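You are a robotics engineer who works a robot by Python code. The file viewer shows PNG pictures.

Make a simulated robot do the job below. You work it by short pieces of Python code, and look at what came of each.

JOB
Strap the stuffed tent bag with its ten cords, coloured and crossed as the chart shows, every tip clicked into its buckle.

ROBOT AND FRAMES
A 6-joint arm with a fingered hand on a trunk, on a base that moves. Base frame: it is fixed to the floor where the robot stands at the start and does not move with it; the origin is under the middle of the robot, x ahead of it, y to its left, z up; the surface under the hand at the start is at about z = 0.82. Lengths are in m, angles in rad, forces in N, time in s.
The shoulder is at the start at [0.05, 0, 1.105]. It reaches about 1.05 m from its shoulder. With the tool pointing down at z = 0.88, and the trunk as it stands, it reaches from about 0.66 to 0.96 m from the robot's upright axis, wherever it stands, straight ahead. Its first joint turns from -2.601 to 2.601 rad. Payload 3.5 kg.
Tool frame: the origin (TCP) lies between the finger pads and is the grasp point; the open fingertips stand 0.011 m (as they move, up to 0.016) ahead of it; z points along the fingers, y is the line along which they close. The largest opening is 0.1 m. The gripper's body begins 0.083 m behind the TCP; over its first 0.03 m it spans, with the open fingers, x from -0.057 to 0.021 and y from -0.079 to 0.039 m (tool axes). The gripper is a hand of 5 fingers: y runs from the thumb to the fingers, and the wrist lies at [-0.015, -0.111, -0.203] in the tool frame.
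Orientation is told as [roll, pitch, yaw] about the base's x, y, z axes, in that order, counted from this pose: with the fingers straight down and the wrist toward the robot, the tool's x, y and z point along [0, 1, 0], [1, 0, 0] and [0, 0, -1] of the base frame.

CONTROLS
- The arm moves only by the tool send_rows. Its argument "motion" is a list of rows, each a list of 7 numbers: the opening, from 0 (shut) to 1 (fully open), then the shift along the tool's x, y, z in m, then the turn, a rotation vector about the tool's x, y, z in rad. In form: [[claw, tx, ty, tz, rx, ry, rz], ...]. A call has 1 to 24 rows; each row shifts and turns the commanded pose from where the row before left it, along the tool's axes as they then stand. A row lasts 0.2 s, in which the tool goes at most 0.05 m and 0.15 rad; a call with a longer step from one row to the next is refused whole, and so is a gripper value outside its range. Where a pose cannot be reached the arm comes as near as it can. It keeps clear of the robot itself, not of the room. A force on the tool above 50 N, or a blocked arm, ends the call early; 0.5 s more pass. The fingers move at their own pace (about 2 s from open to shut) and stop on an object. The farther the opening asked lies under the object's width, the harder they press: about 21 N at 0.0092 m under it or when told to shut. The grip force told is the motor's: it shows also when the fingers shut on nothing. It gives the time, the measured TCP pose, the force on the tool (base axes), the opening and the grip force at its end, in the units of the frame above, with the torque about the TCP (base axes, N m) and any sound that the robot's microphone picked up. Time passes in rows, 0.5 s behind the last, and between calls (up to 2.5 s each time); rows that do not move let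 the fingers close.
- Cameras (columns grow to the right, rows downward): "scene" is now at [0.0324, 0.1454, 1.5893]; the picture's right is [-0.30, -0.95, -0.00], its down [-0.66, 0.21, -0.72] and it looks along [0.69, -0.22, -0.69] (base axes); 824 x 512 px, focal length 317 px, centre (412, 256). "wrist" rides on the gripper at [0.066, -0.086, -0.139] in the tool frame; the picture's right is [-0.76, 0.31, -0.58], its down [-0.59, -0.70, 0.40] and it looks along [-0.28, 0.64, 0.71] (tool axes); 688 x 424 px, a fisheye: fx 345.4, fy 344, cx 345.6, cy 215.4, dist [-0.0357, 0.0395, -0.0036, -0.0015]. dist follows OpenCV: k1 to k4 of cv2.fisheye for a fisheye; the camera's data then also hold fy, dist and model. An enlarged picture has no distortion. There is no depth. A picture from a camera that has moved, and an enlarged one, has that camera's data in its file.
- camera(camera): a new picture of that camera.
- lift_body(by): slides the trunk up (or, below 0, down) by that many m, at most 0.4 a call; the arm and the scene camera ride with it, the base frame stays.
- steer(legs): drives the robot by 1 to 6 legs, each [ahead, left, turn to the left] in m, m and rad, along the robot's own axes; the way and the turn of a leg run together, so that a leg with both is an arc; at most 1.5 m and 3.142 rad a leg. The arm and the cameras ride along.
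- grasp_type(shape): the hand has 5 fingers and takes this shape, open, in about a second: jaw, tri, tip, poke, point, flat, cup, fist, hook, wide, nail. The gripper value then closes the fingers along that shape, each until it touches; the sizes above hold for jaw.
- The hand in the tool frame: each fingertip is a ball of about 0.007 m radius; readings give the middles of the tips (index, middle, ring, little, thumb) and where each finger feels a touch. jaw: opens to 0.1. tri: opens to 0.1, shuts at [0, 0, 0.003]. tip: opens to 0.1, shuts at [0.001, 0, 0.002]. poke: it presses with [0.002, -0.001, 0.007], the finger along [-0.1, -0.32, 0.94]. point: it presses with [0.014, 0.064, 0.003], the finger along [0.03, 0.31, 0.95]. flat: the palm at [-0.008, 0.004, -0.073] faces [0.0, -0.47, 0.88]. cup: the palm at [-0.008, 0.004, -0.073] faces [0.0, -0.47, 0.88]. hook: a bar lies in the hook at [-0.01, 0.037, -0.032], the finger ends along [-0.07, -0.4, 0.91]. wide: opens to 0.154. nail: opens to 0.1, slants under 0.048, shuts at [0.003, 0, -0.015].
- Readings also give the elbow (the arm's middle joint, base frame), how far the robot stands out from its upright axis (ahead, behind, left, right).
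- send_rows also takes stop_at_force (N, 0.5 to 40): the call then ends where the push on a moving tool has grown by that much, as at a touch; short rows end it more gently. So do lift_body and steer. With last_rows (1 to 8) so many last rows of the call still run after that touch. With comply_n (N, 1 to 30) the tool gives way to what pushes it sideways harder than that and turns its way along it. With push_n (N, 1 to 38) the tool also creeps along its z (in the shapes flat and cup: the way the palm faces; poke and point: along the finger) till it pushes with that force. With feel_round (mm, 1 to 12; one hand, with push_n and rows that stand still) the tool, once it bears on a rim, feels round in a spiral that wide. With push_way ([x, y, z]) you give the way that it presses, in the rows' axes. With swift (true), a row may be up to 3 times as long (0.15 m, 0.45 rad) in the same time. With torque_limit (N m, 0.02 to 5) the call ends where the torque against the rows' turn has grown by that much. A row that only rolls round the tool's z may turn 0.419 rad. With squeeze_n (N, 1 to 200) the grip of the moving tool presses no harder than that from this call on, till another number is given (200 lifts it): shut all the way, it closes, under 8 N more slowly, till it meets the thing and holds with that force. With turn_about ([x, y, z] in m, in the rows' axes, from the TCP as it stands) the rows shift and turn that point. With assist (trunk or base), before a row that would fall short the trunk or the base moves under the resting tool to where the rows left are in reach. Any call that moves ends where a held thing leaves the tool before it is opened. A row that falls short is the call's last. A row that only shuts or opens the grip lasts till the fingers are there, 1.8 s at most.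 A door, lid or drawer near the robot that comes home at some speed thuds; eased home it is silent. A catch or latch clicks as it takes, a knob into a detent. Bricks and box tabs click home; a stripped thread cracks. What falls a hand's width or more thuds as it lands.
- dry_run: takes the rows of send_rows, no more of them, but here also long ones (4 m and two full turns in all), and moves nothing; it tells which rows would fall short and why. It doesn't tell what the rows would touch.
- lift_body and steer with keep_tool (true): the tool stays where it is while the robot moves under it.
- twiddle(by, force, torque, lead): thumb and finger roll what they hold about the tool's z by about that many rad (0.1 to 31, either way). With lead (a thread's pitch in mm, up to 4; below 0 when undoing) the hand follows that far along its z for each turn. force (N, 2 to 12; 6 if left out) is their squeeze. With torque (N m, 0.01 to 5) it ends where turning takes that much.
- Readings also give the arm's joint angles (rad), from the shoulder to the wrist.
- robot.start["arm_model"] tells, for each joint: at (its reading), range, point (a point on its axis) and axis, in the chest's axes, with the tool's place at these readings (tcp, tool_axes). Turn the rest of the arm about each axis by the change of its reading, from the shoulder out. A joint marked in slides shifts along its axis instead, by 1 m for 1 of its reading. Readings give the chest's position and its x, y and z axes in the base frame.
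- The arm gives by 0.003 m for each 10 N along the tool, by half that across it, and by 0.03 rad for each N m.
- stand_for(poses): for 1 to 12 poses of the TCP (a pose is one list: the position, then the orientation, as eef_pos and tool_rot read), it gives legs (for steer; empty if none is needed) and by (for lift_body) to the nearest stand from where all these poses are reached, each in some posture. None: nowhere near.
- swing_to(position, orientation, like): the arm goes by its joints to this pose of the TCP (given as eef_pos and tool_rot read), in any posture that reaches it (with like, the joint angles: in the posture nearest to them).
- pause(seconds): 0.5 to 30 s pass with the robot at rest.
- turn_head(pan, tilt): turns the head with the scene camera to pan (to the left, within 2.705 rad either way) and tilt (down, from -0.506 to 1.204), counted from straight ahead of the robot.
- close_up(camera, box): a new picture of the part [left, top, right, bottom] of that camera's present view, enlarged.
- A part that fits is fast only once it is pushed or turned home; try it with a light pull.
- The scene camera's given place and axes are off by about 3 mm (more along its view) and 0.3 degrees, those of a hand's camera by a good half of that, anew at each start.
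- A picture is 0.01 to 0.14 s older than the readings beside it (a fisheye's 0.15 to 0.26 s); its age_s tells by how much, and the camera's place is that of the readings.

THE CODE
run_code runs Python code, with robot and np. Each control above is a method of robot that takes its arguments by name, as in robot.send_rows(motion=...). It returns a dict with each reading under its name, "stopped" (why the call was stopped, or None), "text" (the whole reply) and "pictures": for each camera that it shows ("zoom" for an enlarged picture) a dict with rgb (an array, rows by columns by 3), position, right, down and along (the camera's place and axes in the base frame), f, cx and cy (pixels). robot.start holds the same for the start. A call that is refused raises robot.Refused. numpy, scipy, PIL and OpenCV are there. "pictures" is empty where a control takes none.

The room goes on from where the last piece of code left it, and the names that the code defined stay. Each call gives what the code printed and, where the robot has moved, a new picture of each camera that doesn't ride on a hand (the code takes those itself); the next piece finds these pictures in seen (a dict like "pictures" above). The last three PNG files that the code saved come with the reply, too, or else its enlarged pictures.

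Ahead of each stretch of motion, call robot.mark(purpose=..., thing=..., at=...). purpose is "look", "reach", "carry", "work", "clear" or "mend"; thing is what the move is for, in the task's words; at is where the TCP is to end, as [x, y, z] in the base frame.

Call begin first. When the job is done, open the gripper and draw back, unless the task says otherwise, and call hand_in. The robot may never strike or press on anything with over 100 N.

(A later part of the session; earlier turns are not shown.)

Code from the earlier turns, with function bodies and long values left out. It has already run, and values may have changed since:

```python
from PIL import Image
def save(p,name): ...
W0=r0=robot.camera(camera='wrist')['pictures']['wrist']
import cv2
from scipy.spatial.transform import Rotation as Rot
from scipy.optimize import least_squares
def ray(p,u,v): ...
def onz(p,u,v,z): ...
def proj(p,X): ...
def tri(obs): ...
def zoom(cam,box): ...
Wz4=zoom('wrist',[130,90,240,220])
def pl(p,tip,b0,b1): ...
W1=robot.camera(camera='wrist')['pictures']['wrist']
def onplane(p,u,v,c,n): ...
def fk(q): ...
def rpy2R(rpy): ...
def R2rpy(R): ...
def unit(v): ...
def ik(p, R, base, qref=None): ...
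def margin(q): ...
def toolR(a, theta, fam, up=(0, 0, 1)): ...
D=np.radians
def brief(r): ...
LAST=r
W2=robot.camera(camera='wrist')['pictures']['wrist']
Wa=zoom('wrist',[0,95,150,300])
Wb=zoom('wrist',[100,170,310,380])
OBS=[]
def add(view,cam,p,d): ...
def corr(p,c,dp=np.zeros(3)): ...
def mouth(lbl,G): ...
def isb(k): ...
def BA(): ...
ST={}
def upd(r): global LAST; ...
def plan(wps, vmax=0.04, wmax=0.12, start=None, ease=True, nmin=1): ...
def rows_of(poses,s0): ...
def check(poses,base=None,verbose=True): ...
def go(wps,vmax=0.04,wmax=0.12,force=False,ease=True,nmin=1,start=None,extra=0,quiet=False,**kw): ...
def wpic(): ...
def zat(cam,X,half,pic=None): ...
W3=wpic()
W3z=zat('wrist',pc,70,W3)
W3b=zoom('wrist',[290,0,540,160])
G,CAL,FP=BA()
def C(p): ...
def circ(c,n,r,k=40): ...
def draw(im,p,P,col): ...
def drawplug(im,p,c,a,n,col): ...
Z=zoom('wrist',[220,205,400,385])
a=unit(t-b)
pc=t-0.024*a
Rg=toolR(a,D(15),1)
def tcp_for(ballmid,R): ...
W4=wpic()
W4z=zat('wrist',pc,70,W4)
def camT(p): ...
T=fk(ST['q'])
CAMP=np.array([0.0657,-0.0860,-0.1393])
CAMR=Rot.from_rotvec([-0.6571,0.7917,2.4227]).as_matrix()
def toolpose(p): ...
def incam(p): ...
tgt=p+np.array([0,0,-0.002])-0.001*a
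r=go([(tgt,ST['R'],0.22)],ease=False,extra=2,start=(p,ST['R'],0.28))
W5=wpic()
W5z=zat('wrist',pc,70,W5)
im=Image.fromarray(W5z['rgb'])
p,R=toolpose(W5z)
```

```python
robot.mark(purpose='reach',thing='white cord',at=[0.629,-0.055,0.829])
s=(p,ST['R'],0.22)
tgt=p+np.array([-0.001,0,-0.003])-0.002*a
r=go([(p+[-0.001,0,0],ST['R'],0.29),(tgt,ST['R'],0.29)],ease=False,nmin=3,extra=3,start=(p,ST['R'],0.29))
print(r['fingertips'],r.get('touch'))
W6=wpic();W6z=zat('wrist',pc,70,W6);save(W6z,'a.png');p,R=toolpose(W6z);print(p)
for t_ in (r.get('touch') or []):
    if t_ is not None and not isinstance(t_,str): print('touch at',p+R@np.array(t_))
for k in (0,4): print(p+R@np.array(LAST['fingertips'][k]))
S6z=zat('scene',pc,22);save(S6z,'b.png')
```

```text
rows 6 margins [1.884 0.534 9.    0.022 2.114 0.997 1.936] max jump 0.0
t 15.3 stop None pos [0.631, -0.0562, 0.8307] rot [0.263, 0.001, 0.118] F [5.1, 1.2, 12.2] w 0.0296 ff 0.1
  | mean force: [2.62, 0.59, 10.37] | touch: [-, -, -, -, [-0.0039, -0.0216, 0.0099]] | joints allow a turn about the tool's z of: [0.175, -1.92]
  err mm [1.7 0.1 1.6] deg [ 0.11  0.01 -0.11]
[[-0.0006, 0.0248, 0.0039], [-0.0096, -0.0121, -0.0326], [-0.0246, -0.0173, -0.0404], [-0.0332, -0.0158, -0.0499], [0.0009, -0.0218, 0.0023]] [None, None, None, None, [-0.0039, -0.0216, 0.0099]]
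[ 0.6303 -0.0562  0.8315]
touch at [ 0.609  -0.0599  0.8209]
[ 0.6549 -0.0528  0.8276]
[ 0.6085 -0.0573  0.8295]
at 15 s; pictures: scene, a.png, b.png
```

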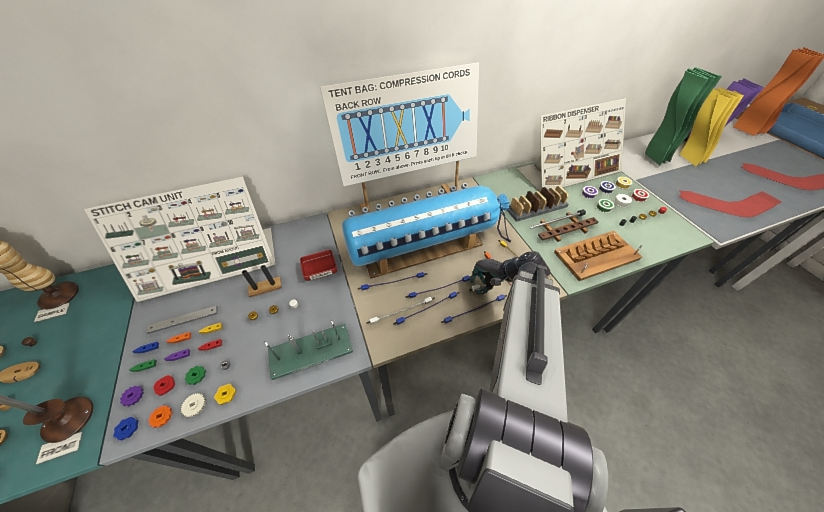

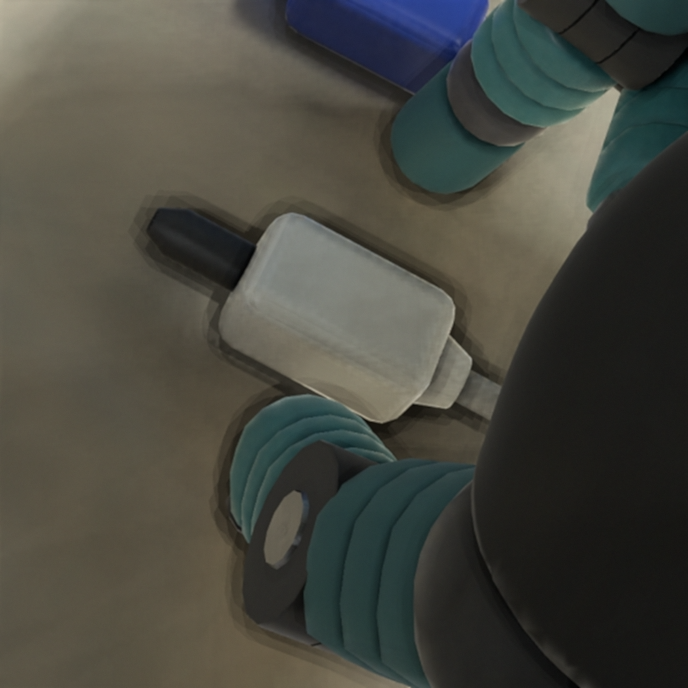

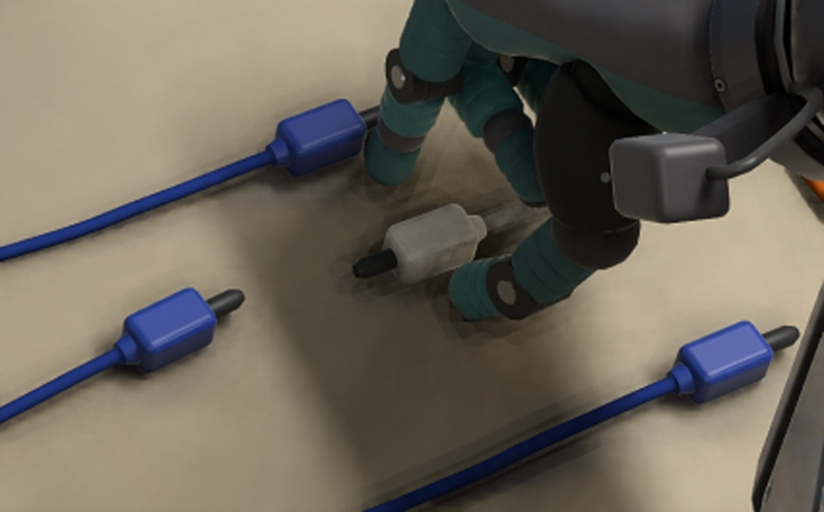

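```python
r=upd(robot.send_rows(motion=[[0.0,0,0,0,0,0,0],[0,0,0,0,0,0,0],[0,0,0,0,0,0,0]]));ST['g']=0;print(r['text'])
W7=wpic();W7z=zat('wrist',pc,70,W7);save(W7z,'a.png');p,R=toolpose(W7z);print(p)
def touches(r,p,R):
    for t_ in (r.get('touch') or []):
        if t_ is not None and not isinstance(t_,str): print('touch at',p+R@np.array(t_))
touches(r,p,R)
S7z=zat('scene',pc,22);save(S7z,'b.png')
```

```text
time_s: 17.8
eef_pos: [0.6269, -0.0566, 0.8321]
tool_rot: [0.262, 0.007, 0.121]
ft_force: [-5.2, -1.1, 14.1]
mean force: [-3.2, -1.25, 14.58]
wrist_torque: [-0.07, 0.33, 0.0]
gripper_width: 0.0041
finger_force: 21.4
shape: tip
fingertips: [[0.0032, 0.006, 0.0009], [-0.0086, -0.0145, -0.0392], [-0.0232, -0.0179, -0.0461], [-0.0313, -0.0165, -0.0554], [0.0024, -0.0175, 0.0031]]
touch: [[0.0026, 0.0013, 0.0015], -, -, -, [-0.001, -0.0146, 0.0075]]
joint angles: [0.682, 1.204, 0.0, 0.024, 0.737, -1.018, -1.052]
elbow: [0.4561, -0.0769, 1.0593]
joints allow a turn about the tool's z of: [0.175, -1.92]
trunk travel left (down, up): [-0.7, 0.01]
robot x, y, heading: [0.1149, 0.1588, 0.005]
stands out: [0.561, 0.326, 0.31, 0.354]
chest position: [0.1114, 0.1589, 1.2042]
chest axes: [[1.0, 0.0001, 0.0022], [-0.0001, 1.0, -0.0003], [-0.0022, 0.0003, 1.0]]
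head pan, tilt: [-0.3, 0.878]
[ 0.6287 -0.0559  0.8322]
touch at [ 0.6296 -0.0528  0.8314]
touch at [ 0.614  -0.0566  0.8248]
at 18 s; pictures: scene, a.png, b.png
```

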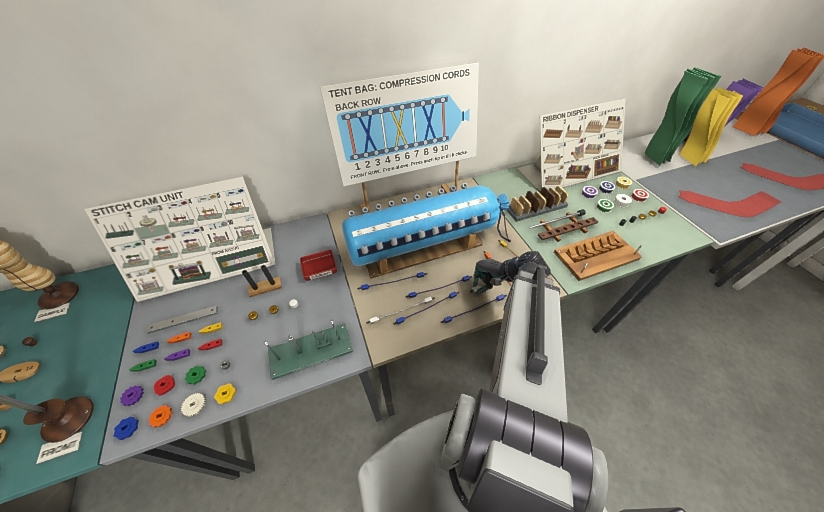

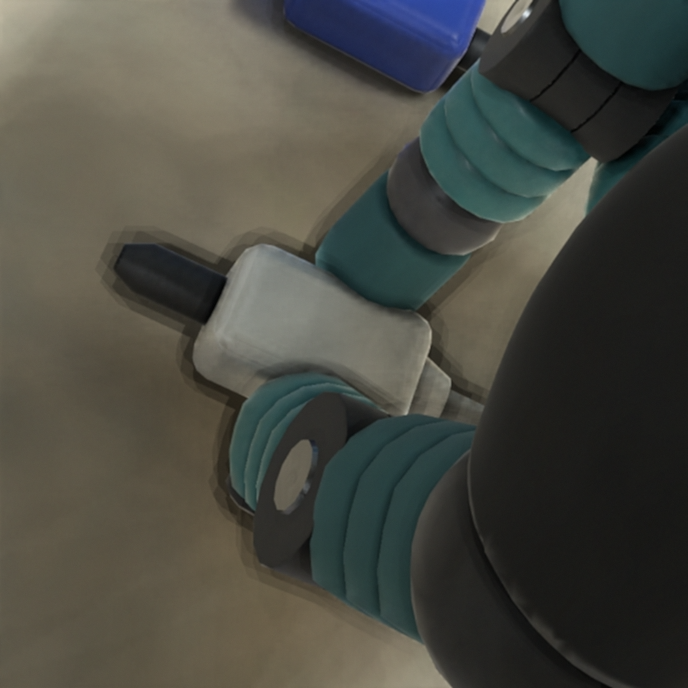

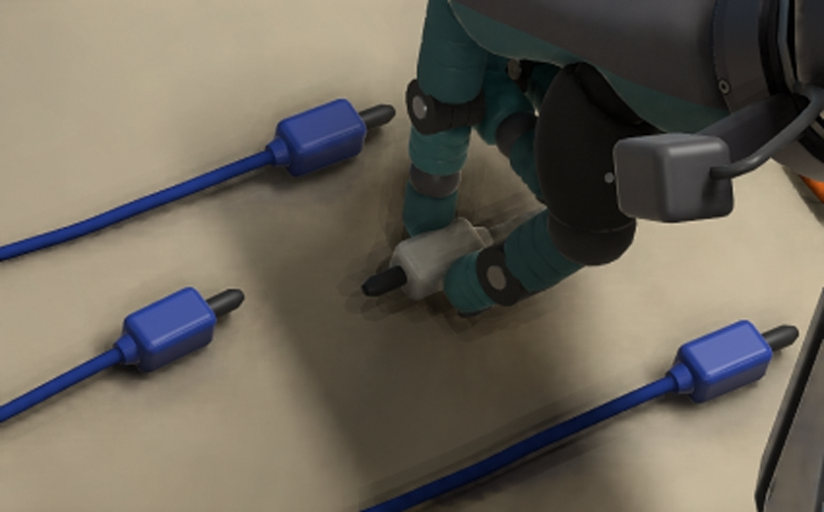

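```python
robot.mark(purpose='carry',thing='white cord',at=[0.635,-0.05,0.88])
r=go([(p+[0.0,0,0.012],Rg,0),(p+[0.006,0.006,0.05],Rg,0)],vmax=0.012,start=(p+[0.001,0,-0.003],ST['R'],0));print(r['fingertips'],r.get('touch'))
W8=wpic();p,R=toolpose(W8);W8z=zat('wrist',p,70,W8);save(W8z,'a.png');print(p)
S8z=zat('scene',p+[0,-0.03,-0.02],30);save(S8z,'b.png');save(W8,'c.png')
```

```text
rows 6 margins [1.885 0.547 9.    0.008 2.123 0.932 1.951] max jump 0.02
t 19.4 stop None pos [0.6338, -0.0507, 0.8803] rot [0.265, -0.007, 0.121] F [-0.3, 0.1, -0.5] w 0.0027 ff 9.7
  | touch: [[0.0018, 0.0029, 0.0022], -, -, -, [0.0011, -0.0113, 0.0035]] | joints allow a turn about the tool's z of: [0.0, -1.745]
  err mm [-0.9 -0.8 -1.9] deg [ 0.23 -0.38 -0.15]
[[0.003, 0.0072, 0.0019], [-0.0081, -0.0154, -0.0492], [-0.0234, -0.02, -0.0553], [-0.0324, -0.0174, -0.0627], [0.0005, -0.016, 0.004]] [[0.0018, 0.0029, 0.0022], None, None, None, [0.0011, -0.0113, 0.0035]]
[ 0.6346 -0.0512  0.8803]
at 20 s; pictures: scene, a.png, b.png, c.png
```

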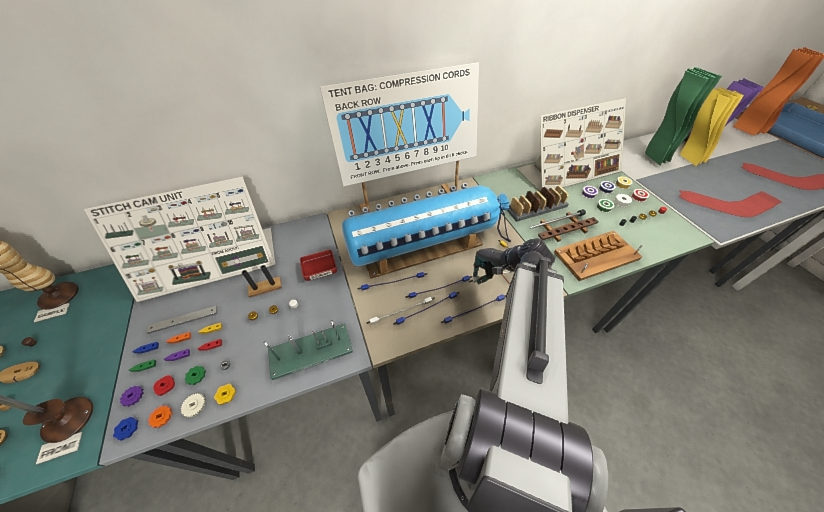

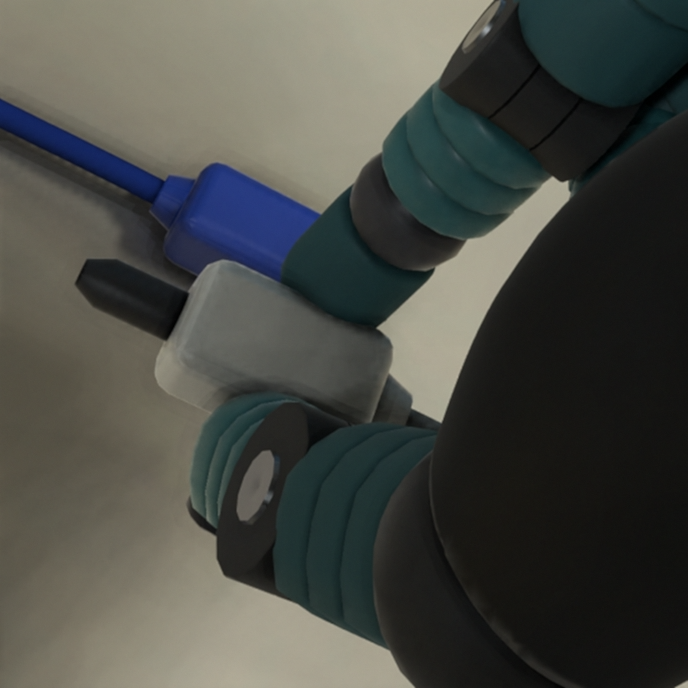

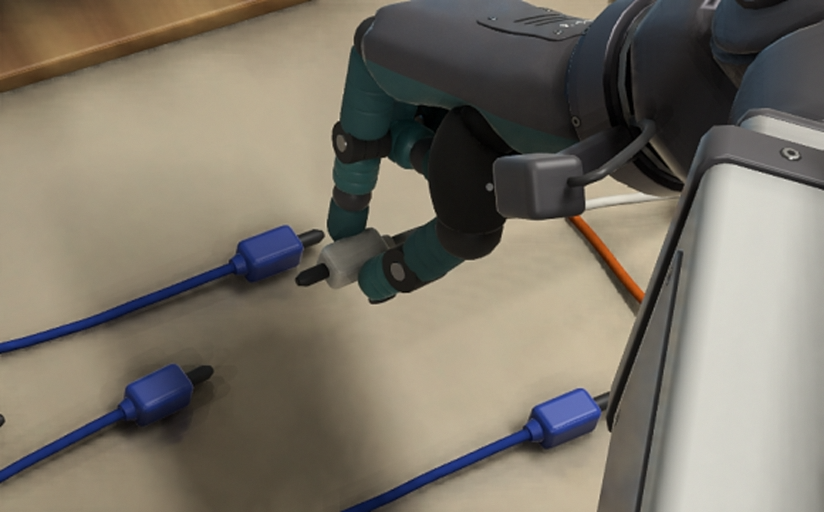

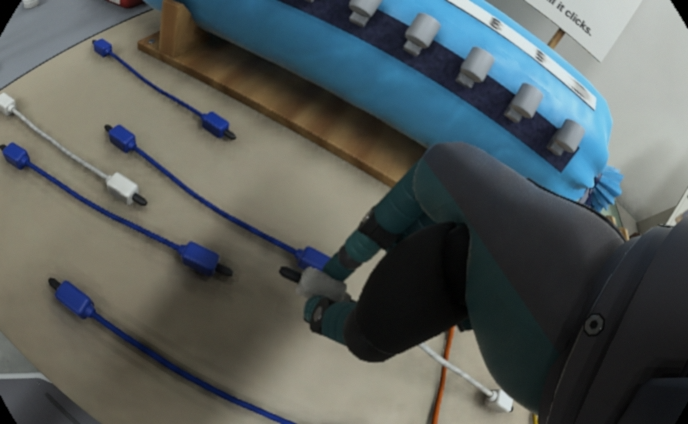

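```python
def inplane(P_,u,v,y):
    o,d=ray(corr(incam(P_),CAL['w']),u,v);return o+d*(y-o[1])/d[1]
for y in (-0.003,-0.0042,-0.0055):
    t=inplane(W8z,84,273,y);b=inplane(W8z,180,315,y);e=inplane(W8z,405,412,y);print(y,t,b,e,np.linalg.norm(t-b),np.linalg.norm(t-e),unit(t-e))
# fit again with priors from the fingertip and the table
def BA(extra=True):
    views=sorted({o[0] for o in OBS});free=sorted({o[3] for o in OBS if not isb(o[3])})
    X0=[tri([(o[2],o[4],o[5]) for o in OBS if o[3]==k])[0] for k in free]
    x0=np.r_[0.87,0.06,0.97,0.06,0.046,0.078,np.zeros(12),np.zeros(6*len(views)),np.ravel(X0)];nv=len(views)
    tips=[i for i,k in enumerate(free) if k[:2] in ('Bl','W1','W2','Of','On','Yf','Yn','Y2')]
    def res(x):
        G=x[:6];Cc={'s':x[6:12],'w':x[12:18]};V=x[18:18+6*nv].reshape(-1,6);F=x[18+6*nv:].reshape(-1,3);out=[];cache={}
        for vw,cam,p,k,u,v in OBS:
            if id(p) not in cache:
                w=V[views.index(vw)];cache[id(p)]=corr(p,Cc[cam]+np.r_[0,0,0,w[3:]],w[:3])
            X=mouth(k,G) if isb(k) else F[free.index(k)]
            out+=list((proj(cache[id(p)],X)[0]-(u,v))/1.0)
        out+=list(Cc['s']/[.002,.002,.004,.004,.004,.004])+list(Cc['w']/[.0012,.0012,.002,.0025,.0025,.0025])+list((V/[.0008,.0008,.0006,.002,.002,.002]).ravel())
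        out+=list((F[tips,2]-0.826)/0.0015)
        for P_,tipc,uv in [(W4z,[0,0.0211,0.0033],(407,165))]:
            out+=list((proj(corr(incam(P_),Cc['w']),np.array(tipc))[0]-uv)/7)
        return np.array(out)
    s=least_squares(res,x0,x_scale=1e-3)
    cov=np.linalg.inv(s.jac.T@s.jac);x=s.x
    print('G',x[:6],'sd',np.sqrt(np.diag(cov))[:6]);print('cs',x[6:12],'cw',x[12:18]);print('rms',np.sqrt(np.mean(s.fun[:2*len(OBS)]**2)))
    return x[:6],{'s':x[6:12],'w':x[12:18]},dict(zip(free,x[18+6*nv:].reshape(-1,3)))
G,CAL,FP=BA()
X,e=tri([(C(W8z),84,273),(C(S8z),298,281)]);print(R.T@(X-p),e)
X,e=tri([(C(W8z),180,315),(C(S8z),326,269)]);print(R.T@(X-p),e)
for y in (-0.0042,):
    t=inplane(W8z,84,273,y);b=inplane(W8z,180,315,y);e=inplane(W8z,405,412,y);print(y,t,b,e,np.linalg.norm(t-b),np.linalg.norm(t-e),unit(t-e))
for k in ['F1','F4','F10','B1','B4','B10']: print(k,mouth(k,G))
```

```text
-0.003 [ 0.0242 -0.003   0.0149] [ 0.0133 -0.003   0.0105] [-0.012  -0.003   0.0001] 0.011716929807357288 0.03908289182805376 [0.9258 0.     0.3779]
-0.0042 [ 0.0248 -0.0042  0.0126] [ 0.014  -0.0042  0.0083] [-0.0109 -0.0042 -0.002 ] 0.01154498527172152 0.038509355091283524 [0.9258 0.     0.3779]
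-0.0055 [ 0.0254 -0.0055  0.0101] [ 0.0149 -0.0055  0.0059] [-0.0097 -0.0055 -0.0042] 0.01135871202478278 0.0378880236264491 [0.9258 0.     0.3779]
G [0.871  0.0636 0.9706 0.0647 0.0459 0.0777] sd [0.0011 0.001  0.0005 0.0019 0.0001 0.0002]
cs [-0.0032  0.0045  0.003   0.0025 -0.0029 -0.0015] cw [ 0.0019 -0.0013  0.0002  0.0006 -0.0004 -0.0003]
rms 0.709152252609727
[ 0.0241 -0.0018  0.0153] [0.00042330290802339174, 0.0004233029080233917]
[ 0.0129 -0.0016  0.0117] [0.00032398892493555104, 0.00032398892493561333]
-0.0042 [ 0.025  -0.0042  0.0117] [ 0.0143 -0.0042  0.0075] [-0.0104 -0.0042 -0.0028] 0.011488416503505518 0.03831344572446096 [0.9255 0.     0.3787]
F1 [0.7801 0.2646 0.9706]
F4 [0.789  0.1272 0.9706]
F10 [ 0.8068 -0.1475  0.9706]
B1 [0.9352 0.2746 0.9706]
B4 [0.9441 0.1373 0.9706]
B10 [ 0.9619 -0.1374  0.9706]
at 20 s; pictures: none, as the robot has not moved
```

```python
BK=dict(al=D(50),R=0.0095,L=0.02)
EX=lambda: np.array([np.cos(G[3]),np.sin(G[3]),0]);EY=lambda: np.array([-np.sin(G[3]),np.cos(G[3]),0]);EZ=np.array([0,0,1.])
def axin(lbl,al=None):
    al=BK['al'] if al is None else al;s=1 if lbl[0]=='B' else -1
    return s*np.cos(al)*EX()-np.sin(al)*EZ
def nrm(lbl):
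    al=BK['al'];s=1 if lbl[0]=='B' else -1
    return s*np.sin(al)*EX()+np.cos(al)*EZ
def drawb(im,p,lbl,col='red'):
    m=mouth(lbl,G);a_=axin(lbl)
    draw(im,p,circ(m,a_,BK['R']),col);draw(im,p,circ(m+BK['L']*a_,a_,BK['R']),'yellow')
from scipy.ndimage import map_coordinates,gaussian_filter
views=[(W3b,['F6','F7','F8','F9','F10']),(Wb,['F6','F7','F8','F9','F10','B6','B7','B8','B9']),(Wa,['F3','F4','F5','B1','B2','B3','B4']),(Wz4,['F9','F10','B8','B9'])]
def sil(p,m,a_,R_,L_):
    uv=np.vstack([proj(p,circ(m,a_,R_,60)),proj(p,circ(m+L_*a_,a_,R_,60))]).astype(np.float32)
    h=cv2.convexHull(uv)[:,0];return h
def score(al,R_,L_):
    tot=0
    for P_,ls in views:
        pc_=C(P_);key=id(P_)
        if key not in GR:
            f=gaussian_filter(P_['rgb'].astype(float),(1,1,0));GR[key]=np.sqrt(sum(np.gradient(f,axis=k)**2 for k in (0,1)).sum(2)).clip(0,25)
        for l in ls:
            h=sil(pc_,mouth(l,G),axin(l,al),R_,L_);h=np.vstack([h,h[:1]]);s=np.r_[0,np.cumsum(np.linalg.norm(np.diff(h,axis=0),axis=1))];t=np.linspace(0,s[-1],120)
            u=np.interp(t,s,h[:,0]);v=np.interp(t,s,h[:,1])
            tot+=max(map_coordinates(GR[key],[v+dv,u+du],order=1).mean() for du in (-2,-1,0,1,2) for dv in (-2,-1,0,1,2))
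    return tot
GR={}
best=max((score(D(al),R_,L_),al,R_,L_) for al in (44,47,50,53,56) for R_ in (0.0095,0.01) for L_ in (0.018,0.02,0.022));print(best)
BK.update(al=D(best[1]),R=best[2],L=best[3])
for nm,(P_,ls) in zip('abc',views):
    im=Image.fromarray(P_['rgb'])
    for l in ls: drawb(im,C(P_),l)
    im.save(nm+'.png')
```

```text
(np.float64(399.1559129526314), 56, 0.0095, 0.018)
at 20 s; pictures: a.png, b.png, c.png
```

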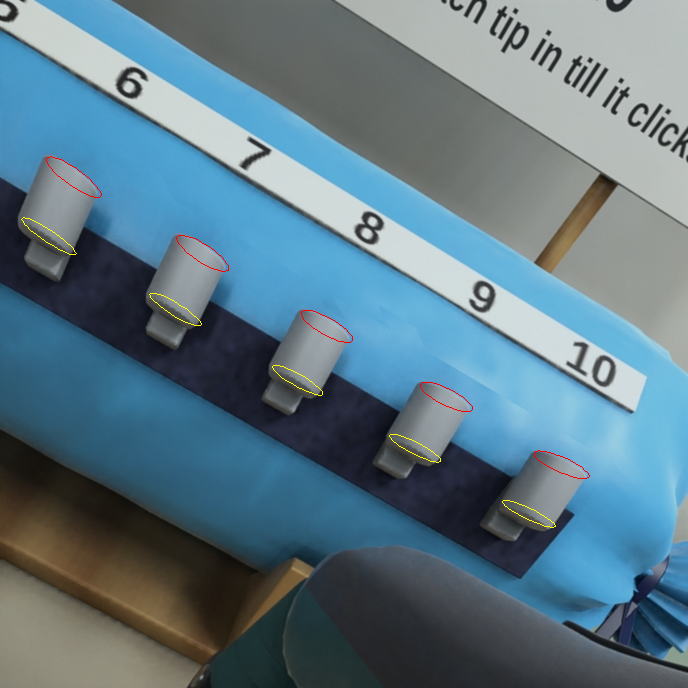

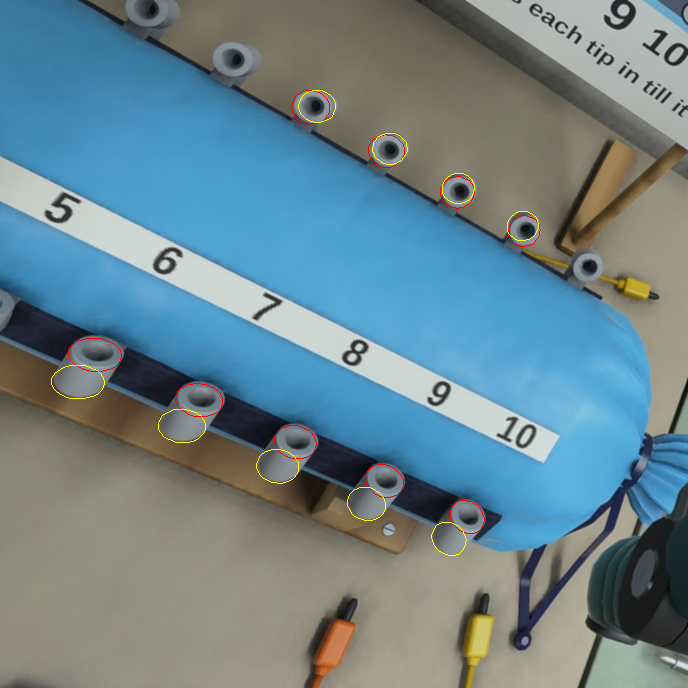

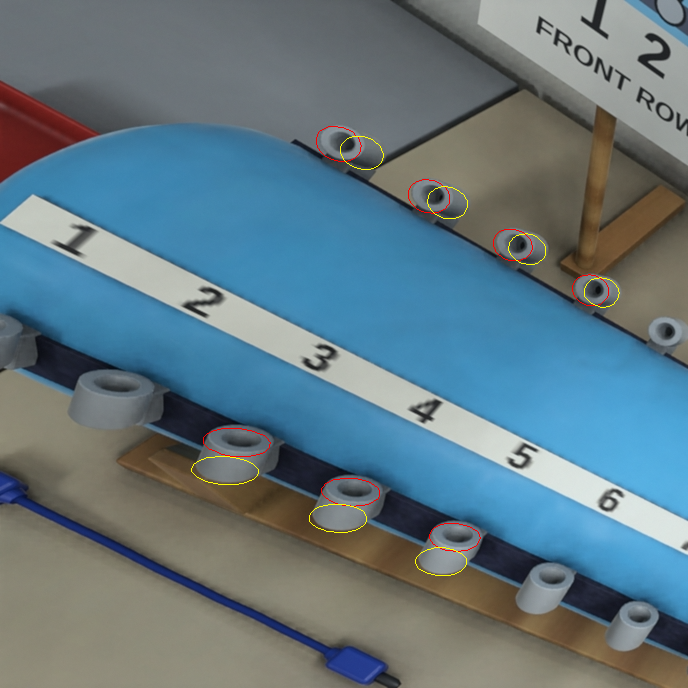

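```python
best=max((score(D(al),R_,L_),al,R_,L_) for al in (53,55,57,59,61) for R_ in (0.009,0.0095) for L_ in (0.017,0.018));print(best)
BK.update(al=D(55),R=0.0093,L=0.018)
HAND=dict(tip=np.array([0.0243,-0.0028,0.0142]),a=np.array([np.cos(D(19)),0,np.sin(D(19))]))
def frame(a,y):
    a=unit(a);y=unit(y-a*(y@a));return np.stack([a,y,np.cross(a,y)],1)
def Rins(lbl,roll=0.,dal=0.):
    a_=axin(lbl,BK['al']+dal);y=Rot.from_rotvec(a_*roll).apply(EY())
    return frame(a_,y)@frame(HAND['a'],np.array([0,1.,0])).T
def pins(lbl,depth,R): return mouth(lbl,G)+depth*axin(lbl)-R@HAND['tip']
RF=Rins('F4');print(R2rpy(RF),pins('F4',0.012,RF))
robot.mark(purpose='carry',thing='white cord',at=[float(x) for x in pins('F4',0.012,RF)])
Rm=ST['R']@Rot.from_rotvec(0.3*Rot.from_matrix(ST['R'].T@RF).as_rotvec()).as_matrix()
r=go([((0.665,-0.075,0.99),Rm,0),((0.715,-0.01,1.14),RF,0)],vmax=0.03,start=ST['cmd']);print(r['fingertips'],r.get('touch'))
W9=wpic();save(W9,'a.png');S9z=zat('scene',ST['p']+[0.03,0,-0.06],60);save(S9z,'b.png')
```

```text
(np.float64(406.4772761175134), 57, 0.0095, 0.017)
[-0.6283  0.      1.6355] [0.7933 0.1303 0.9866]
rows 16 margins [1.875 0.637 9.    0.009 1.986 0.333 0.727] max jump 0.09
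t 23.2 stop None pos [0.7125, -0.0098, 1.1404] rot [-0.639, -0.005, 1.637] F [-0.2, 0.1, -0.5] w 0.002 ff 9.8
  | touch: [[0.0041, 0.0025, 0.0015], -, -, -, [0.0025, -0.0114, 0.0033]] | joints allow a turn about the tool's z of: [0.524, -0.873]
  err mm [-2.5  0.2  0.4] deg [ 0.33 -0.59  0.08]
[[0.0039, 0.0074, 0.0019], [-0.0081, -0.0154, -0.0492], [-0.0231, -0.0189, -0.0553], [-0.0324, -0.0174, -0.0627], [0.0026, -0.0161, 0.0047]] [[0.0041, 0.0025, 0.0015], None, None, None, [0.0025, -0.0114, 0.0033]]
at 24 s; pictures: scene, a.png, b.png
```

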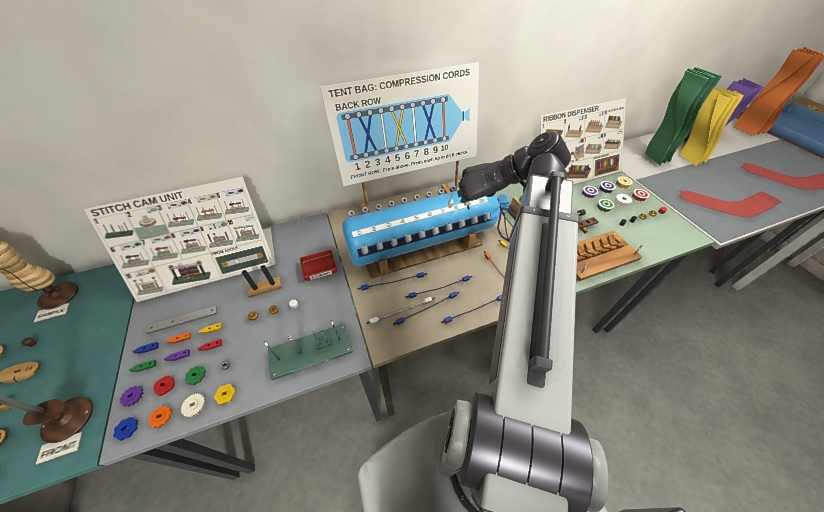

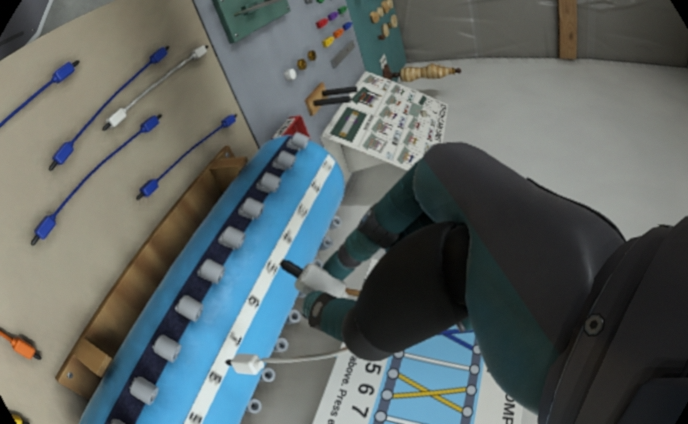

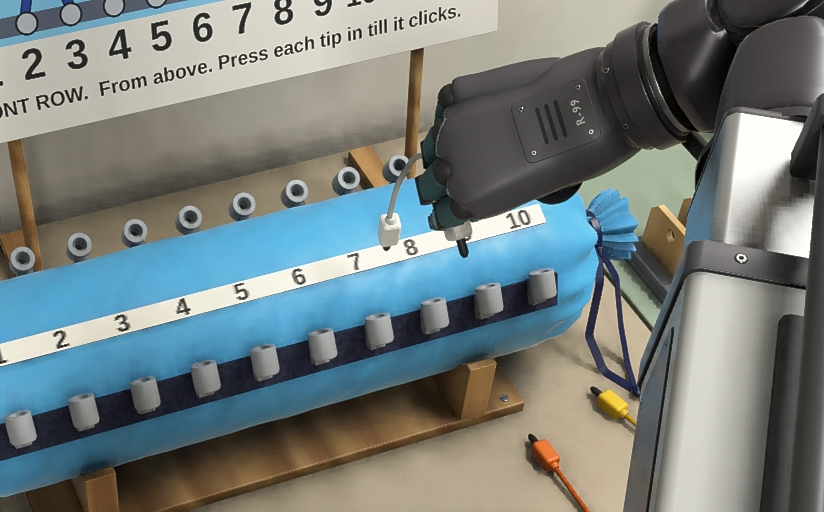

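```python
W9a=zoom('wrist',[205,240,385,420]);save(W9a,'a.png')
S9a=zat('scene',ST['p']+[0.05,0.01,-0.04],25);save(S9a,'b.png')
p,R=toolpose(W9);print(p)
t,e=tri([(C(W9),226,363),(C(S9z),386,250)]);print(t,e,t-p)
b,e=tri([(C(W9),266,362),(C(S9z),390,213)]);print(b,e,b-p)
```

```text
[ 0.7116 -0.0101  1.139 ]
[ 0.8405 -0.0318  0.9936] [2.0822146534340277e-05, 2.0822146534206882e-05] [ 0.1289 -0.0217 -0.1454]
[ 0.8236 -0.0231  1.0458] [0.00055708853457357, 0.0005570885345732484] [ 0.112  -0.013  -0.0933]
at 25 s; pictures: a.png, b.png
```

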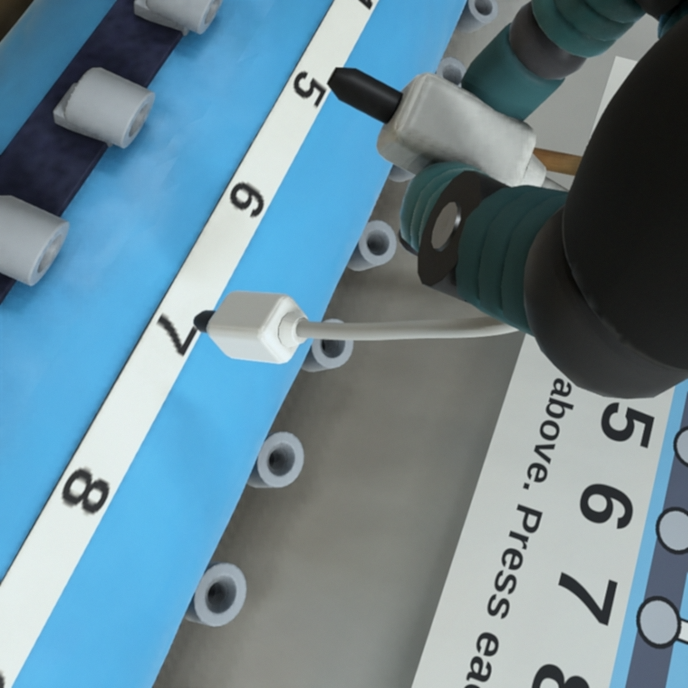

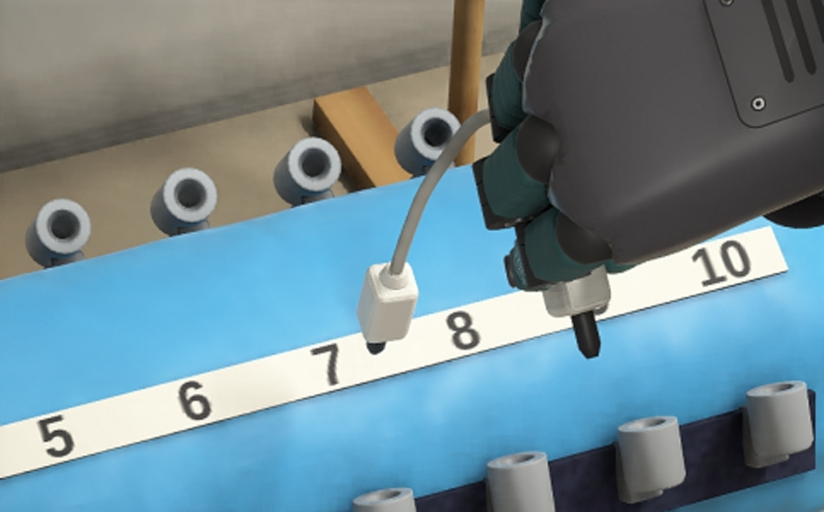

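```python
t,e=tri([(C(W9a),200,321),(C(S9a),376,347)]);print(t,e,t-p)
b,e=tri([(C(W9a),303,328),(C(S9a),396,271)]);print(b,e,b-p,np.linalg.norm(t-b))
X,e=tri([(C(W9a),334,80),(C(S9a),590,356)]);print('held tip',R.T@(X-p),e)
X2,e=tri([(C(W9a),393,107),(C(S9a),583,313)]);print('held base',R.T@(X2-p),e)
for y in (-0.0028,-0.0042):
    t=inplane(W9a,334,80,y);b=inplane(W9a,393,107,y);e=inplane(W9a,545,176,y);print(y,t,b,e,np.linalg.norm(t-b),np.linalg.norm(t-e),unit(t-e))
print(np.linalg.norm(ray(C(W9a),200,321)[1]@ray(C(S9a),376,347)[1]))
```

```text
[ 0.8134 -0.0097  1.0182] [7.930462142166189e-05, 7.93046214217022e-05] [ 0.1018  0.0004 -0.1209]
[ 0.8046 -0.0091  1.0555] [0.00028001972713549895, 0.00028001972713574366] [ 0.093   0.001  -0.0835] 0.03836604831759459
held tip [ 0.0273 -0.0033  0.0105] [0.0004069649109274582, 0.00040696491092755735]
held base [ 0.0169 -0.0032  0.0071] [0.00011183255467213449, 0.00011183255467231492]
-0.0028 [ 0.0266 -0.0028  0.0111] [ 0.0165 -0.0028  0.0075] [-0.0095 -0.0028 -0.002 ] 0.010696361584947573 0.03835001390663004 [0.9395 0.     0.3425]
-0.0042 [ 0.0272 -0.0042  0.0085] [ 0.0173 -0.0042  0.0049] [-0.0082 -0.0042 -0.0044] 0.010512906452533843 0.03769226623949713 [0.9395 0.     0.3425]
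0.8055240619071434
at 25 s; pictures: none, as the robot has not moved
```

```python
HAND=dict(tip=np.array([0.027,-0.003,0.0108]),a=np.array([np.cos(D(19)),0,np.sin(D(19))]))
RF=Rins('F4');pre=pins('F4',-0.012,RF);print(pre)
top=pre+0.012*EX();top[2]=1.14
robot.mark(purpose='carry',thing='white cord',at=[float(x) for x in pre])
r=go([(top,RF,0)],vmax=0.025,start=ST['cmd'],extra=1)
mid=top.copy();mid[2]=1.085
r=go([(mid,RF,0),(pre,RF,0)],vmax=0.014,start=ST['cmd']);print(r['fingertips'],r.get('touch'))
W10=wpic();save(W10,'a.png');p,R=toolpose(W10);print(p)
W10z=zat('wrist',p+R@HAND['tip'],60,W10);save(W10z,'b.png')
S10z=zat('scene',mouth('F4',G)*0.5+mouth('B4',G)*0.5+[0,0,0.02],32);save(S10z,'c.png')
```

```text
[0.8112 0.1317 1.0051]
rows 10 margins [2.023 0.638 9.    0.068 1.991 0.35  0.741] max jump 0.04
t 27.5 stop None pos [0.8186, 0.1308, 1.1397] rot [-0.637, -0.004, 1.634] F [-0.1, 0.1, 0.2] w 0.0024 ff 9.8
  | touch: [[0.0055, 0.0017, 0.0023], -, -, -, [0.0043, -0.012, 0.0043]] | joints allow a turn about the tool's z of: [1.047, -1.222]
  err mm [-4.5 -1.6 -0.3] deg [ 0.26 -0.48 -0.09]
rows 11 margins [2.306 0.664 9.    0.088 2.013 0.58  0.74 ] max jump 0.02
t 30.2 stop None pos [0.8078, 0.1315, 1.0054] rot [-0.637, 0.001, 1.635] F [0.6, -0.5, -0.1] w 0.0024 ff 9.3
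  | touch: [[0.0032, 0.0015, 0.0016], -, -, -, [0.0037, -0.0108, 0.0034]] | joints allow a turn about the tool's z of: [0.873, -1.222]
  err mm [-3.4 -0.2  0.3] deg [-0.03 -0.5  -0.03]
[[0.0039, 0.0074, 0.0019], [-0.0081, -0.0154, -0.0492], [-0.0231, -0.0189, -0.0553], [-0.0324, -0.0174, -0.0627], [0.0038, -0.0172, 0.0038]] [[0.0032, 0.0015, 0.0016], None, None, None, [0.0037, -0.0108, 0.0034]]
[0.8087 0.1312 1.0034]
at 30 s; pictures: scene, a.png, b.png, c.png
```

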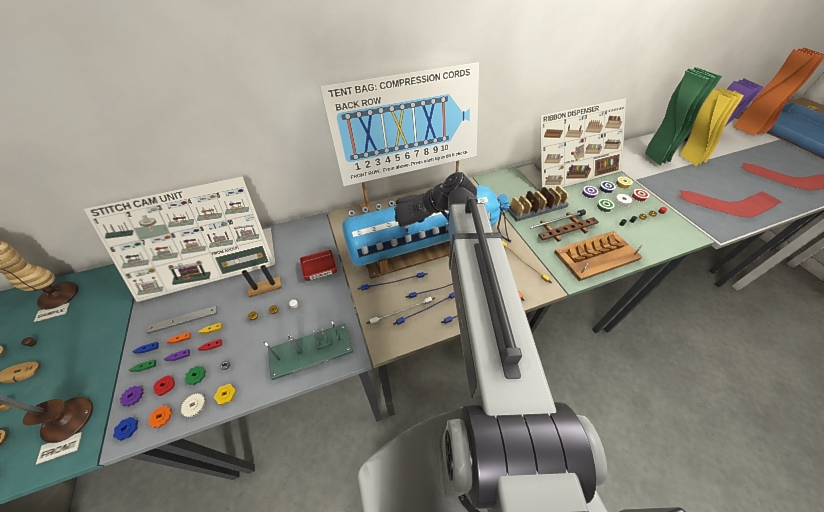

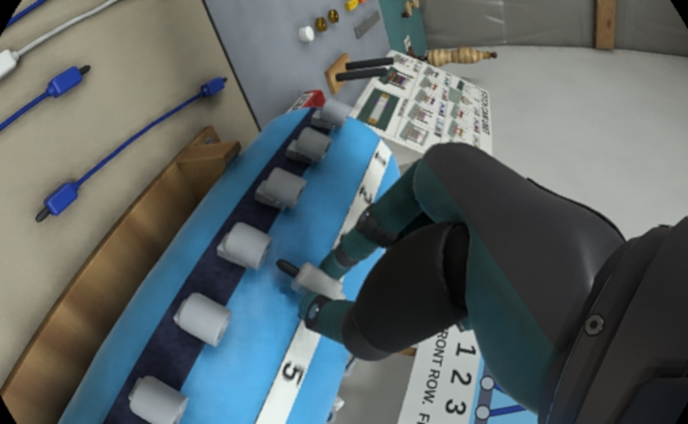

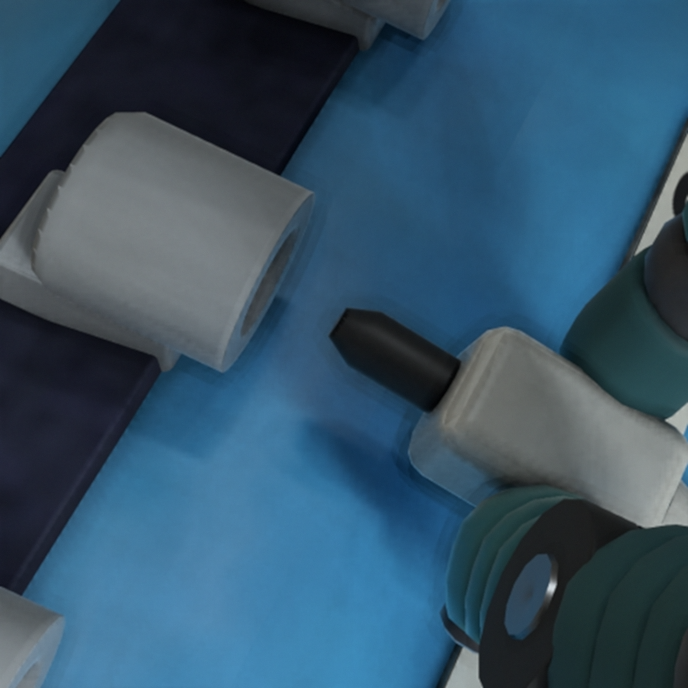

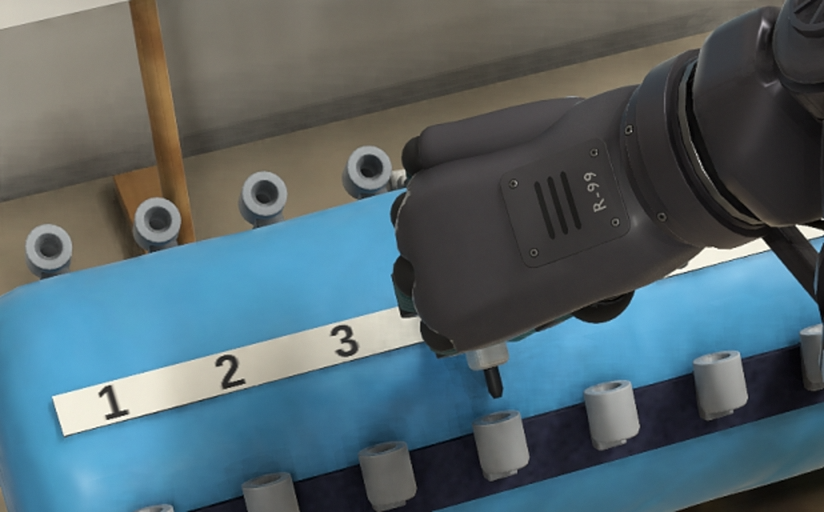

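```python
save(zoom('wrist',[290,324,390,424]),'a.png')
save(zat('scene',mouth('B4',G),16),'b.png')
Sx=zat('scene',mouth('F4',G),16);save(Sx,'c.png')
m,e=tri([(C(W10z),270,281),(C(S10z),497,416)]);print('mouth',m,e,m-mouth('F4',G))
t,e=tri([(C(W10z),339,323),(C(S10z),496,396)]);print('tip',t,e,R.T@(t-p))
b,e=tri([(C(W10z),443,385),(C(S10z),491,368)]);print('base',b,e,R.T@(b-p),unit(R.T@(t-b)))
def loc(lbl,v): return np.array([v@axin(lbl),v@EY(),v@nrm(lbl)])
print('tip-mouth (axis,y,n) mm',loc('F4',t-m)*1000)
print(proj(C(W10z),mouth('F4',G)),proj(C(S10z),mouth('F4',G)))
```

```text
mouth [0.7866 0.1275 0.9735] [0.0003439259359117663, 0.0003439259359117168] [-0.0024  0.0003  0.0028]
tip [0.7907 0.1266 0.98  ] [0.00042912042920047964, 0.00042912042920033755] [ 0.0286 -0.0034  0.008 ]
base [0.7978 0.1264 0.9884] [0.00022853767441856926, 0.00022853767441845152] [ 0.0179 -0.0041  0.0055] [0.9707 0.0607 0.2325]
tip-mouth (axis,y,n) mm [-7.6399 -1.1541  0.4188]
[[257.0609 300.8662]] [[496.1844 417.4382]]
at 30 s; pictures: a.png, b.png, c.png
```

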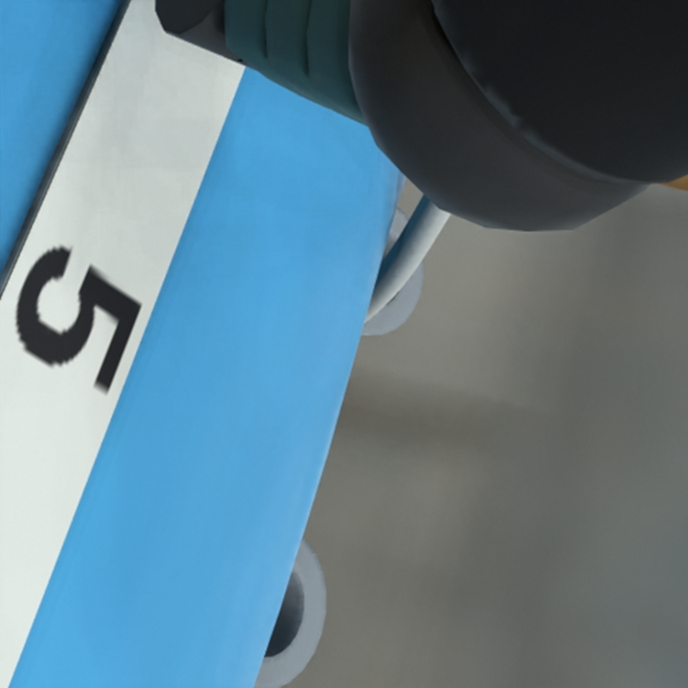

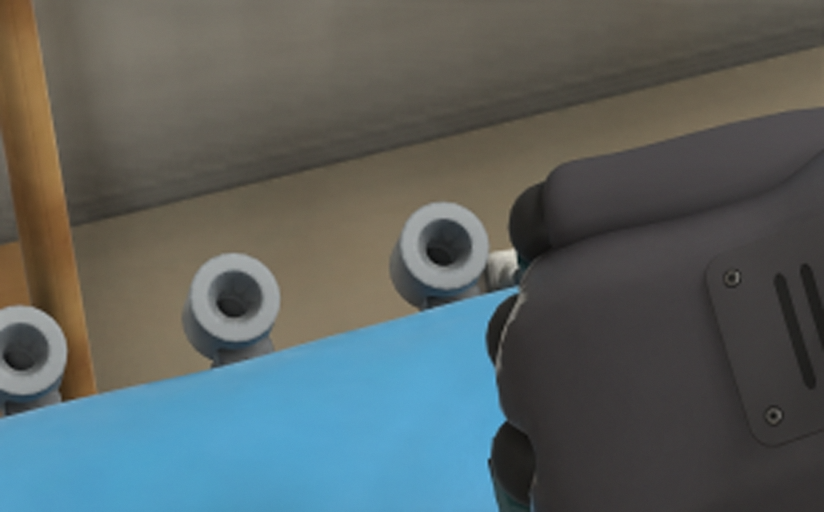

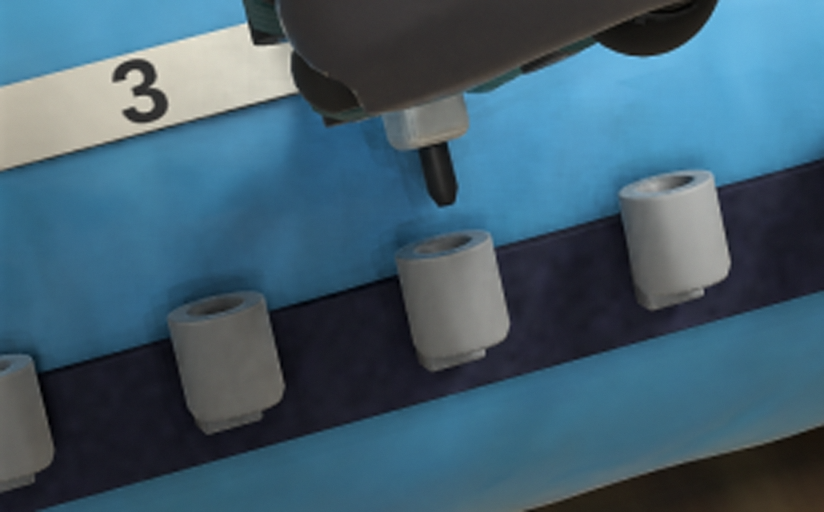

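```python
HAND=dict(tip=np.array([0.0286,-0.0034,0.008]),a=np.array([np.cos(D(13)),0,np.sin(D(13))]))
RF=Rins('F4')
HANG=np.array([0.102,0.0004,-0.121])
tg=mouth('B4',G)-HANG+[0,0,0.022]
robot.mark(purpose='mend',thing='white cord',at=[float(x) for x in tg])
r=go([((0.812,0.129,1.07),RF,0),((0.822,0.133,1.122),RF,0),(tg,RF,0)],vmax=0.02,start=(p,ST['cmd'][1],0),extra=2)
r=upd(robot.pause(seconds=0.8));print(r['fingertips'],r['eef_pos'])
W11=wpic();p,R=toolpose(W11);print(p)
W11z=zat('wrist',mouth('B4',G)+[0,0,0.02],45,W11);save(W11z,'a.png')
S11z=zat('scene',mouth('B4',G)+[0,0,0.02],18);save(S11z,'b.png')
W11h=zat('wrist',p+R@HAND['tip'],60,W11);save(W11h,'c.png')
```

```text
rows 11 margins [2.292 0.702 9.    0.073 1.977 0.667 0.727] max jump 0.03
t 33.0 stop None pos [0.8405, 0.1357, 1.1146] rot [-0.739, 0.003, 1.635] F [0.1, 0.1, 0.0] w 0.0028 ff 10.1
  | mean force: [-0.13, -0.12, -0.32] | touch: [[0.0044, 0.0019, 0.0019], -, -, -, [0.004, -0.0112, 0.0042]] | joints allow a turn about the tool's z of: [1.047, -1.222]
  err mm [-1.6 -1.2  1. ] deg [-0.15 -0.35 -0.03]
[[0.0039, 0.0074, 0.0019], [-0.0081, -0.0154, -0.0492], [-0.0231, -0.0189, -0.0553], [-0.0324, -0.0174, -0.0627], [0.0038, -0.0172, 0.0038]] [0.8405, 0.1357, 1.1147]
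[0.8412 0.137  1.1151]
at 34 s; pictures: scene, a.png, b.png, c.png
```

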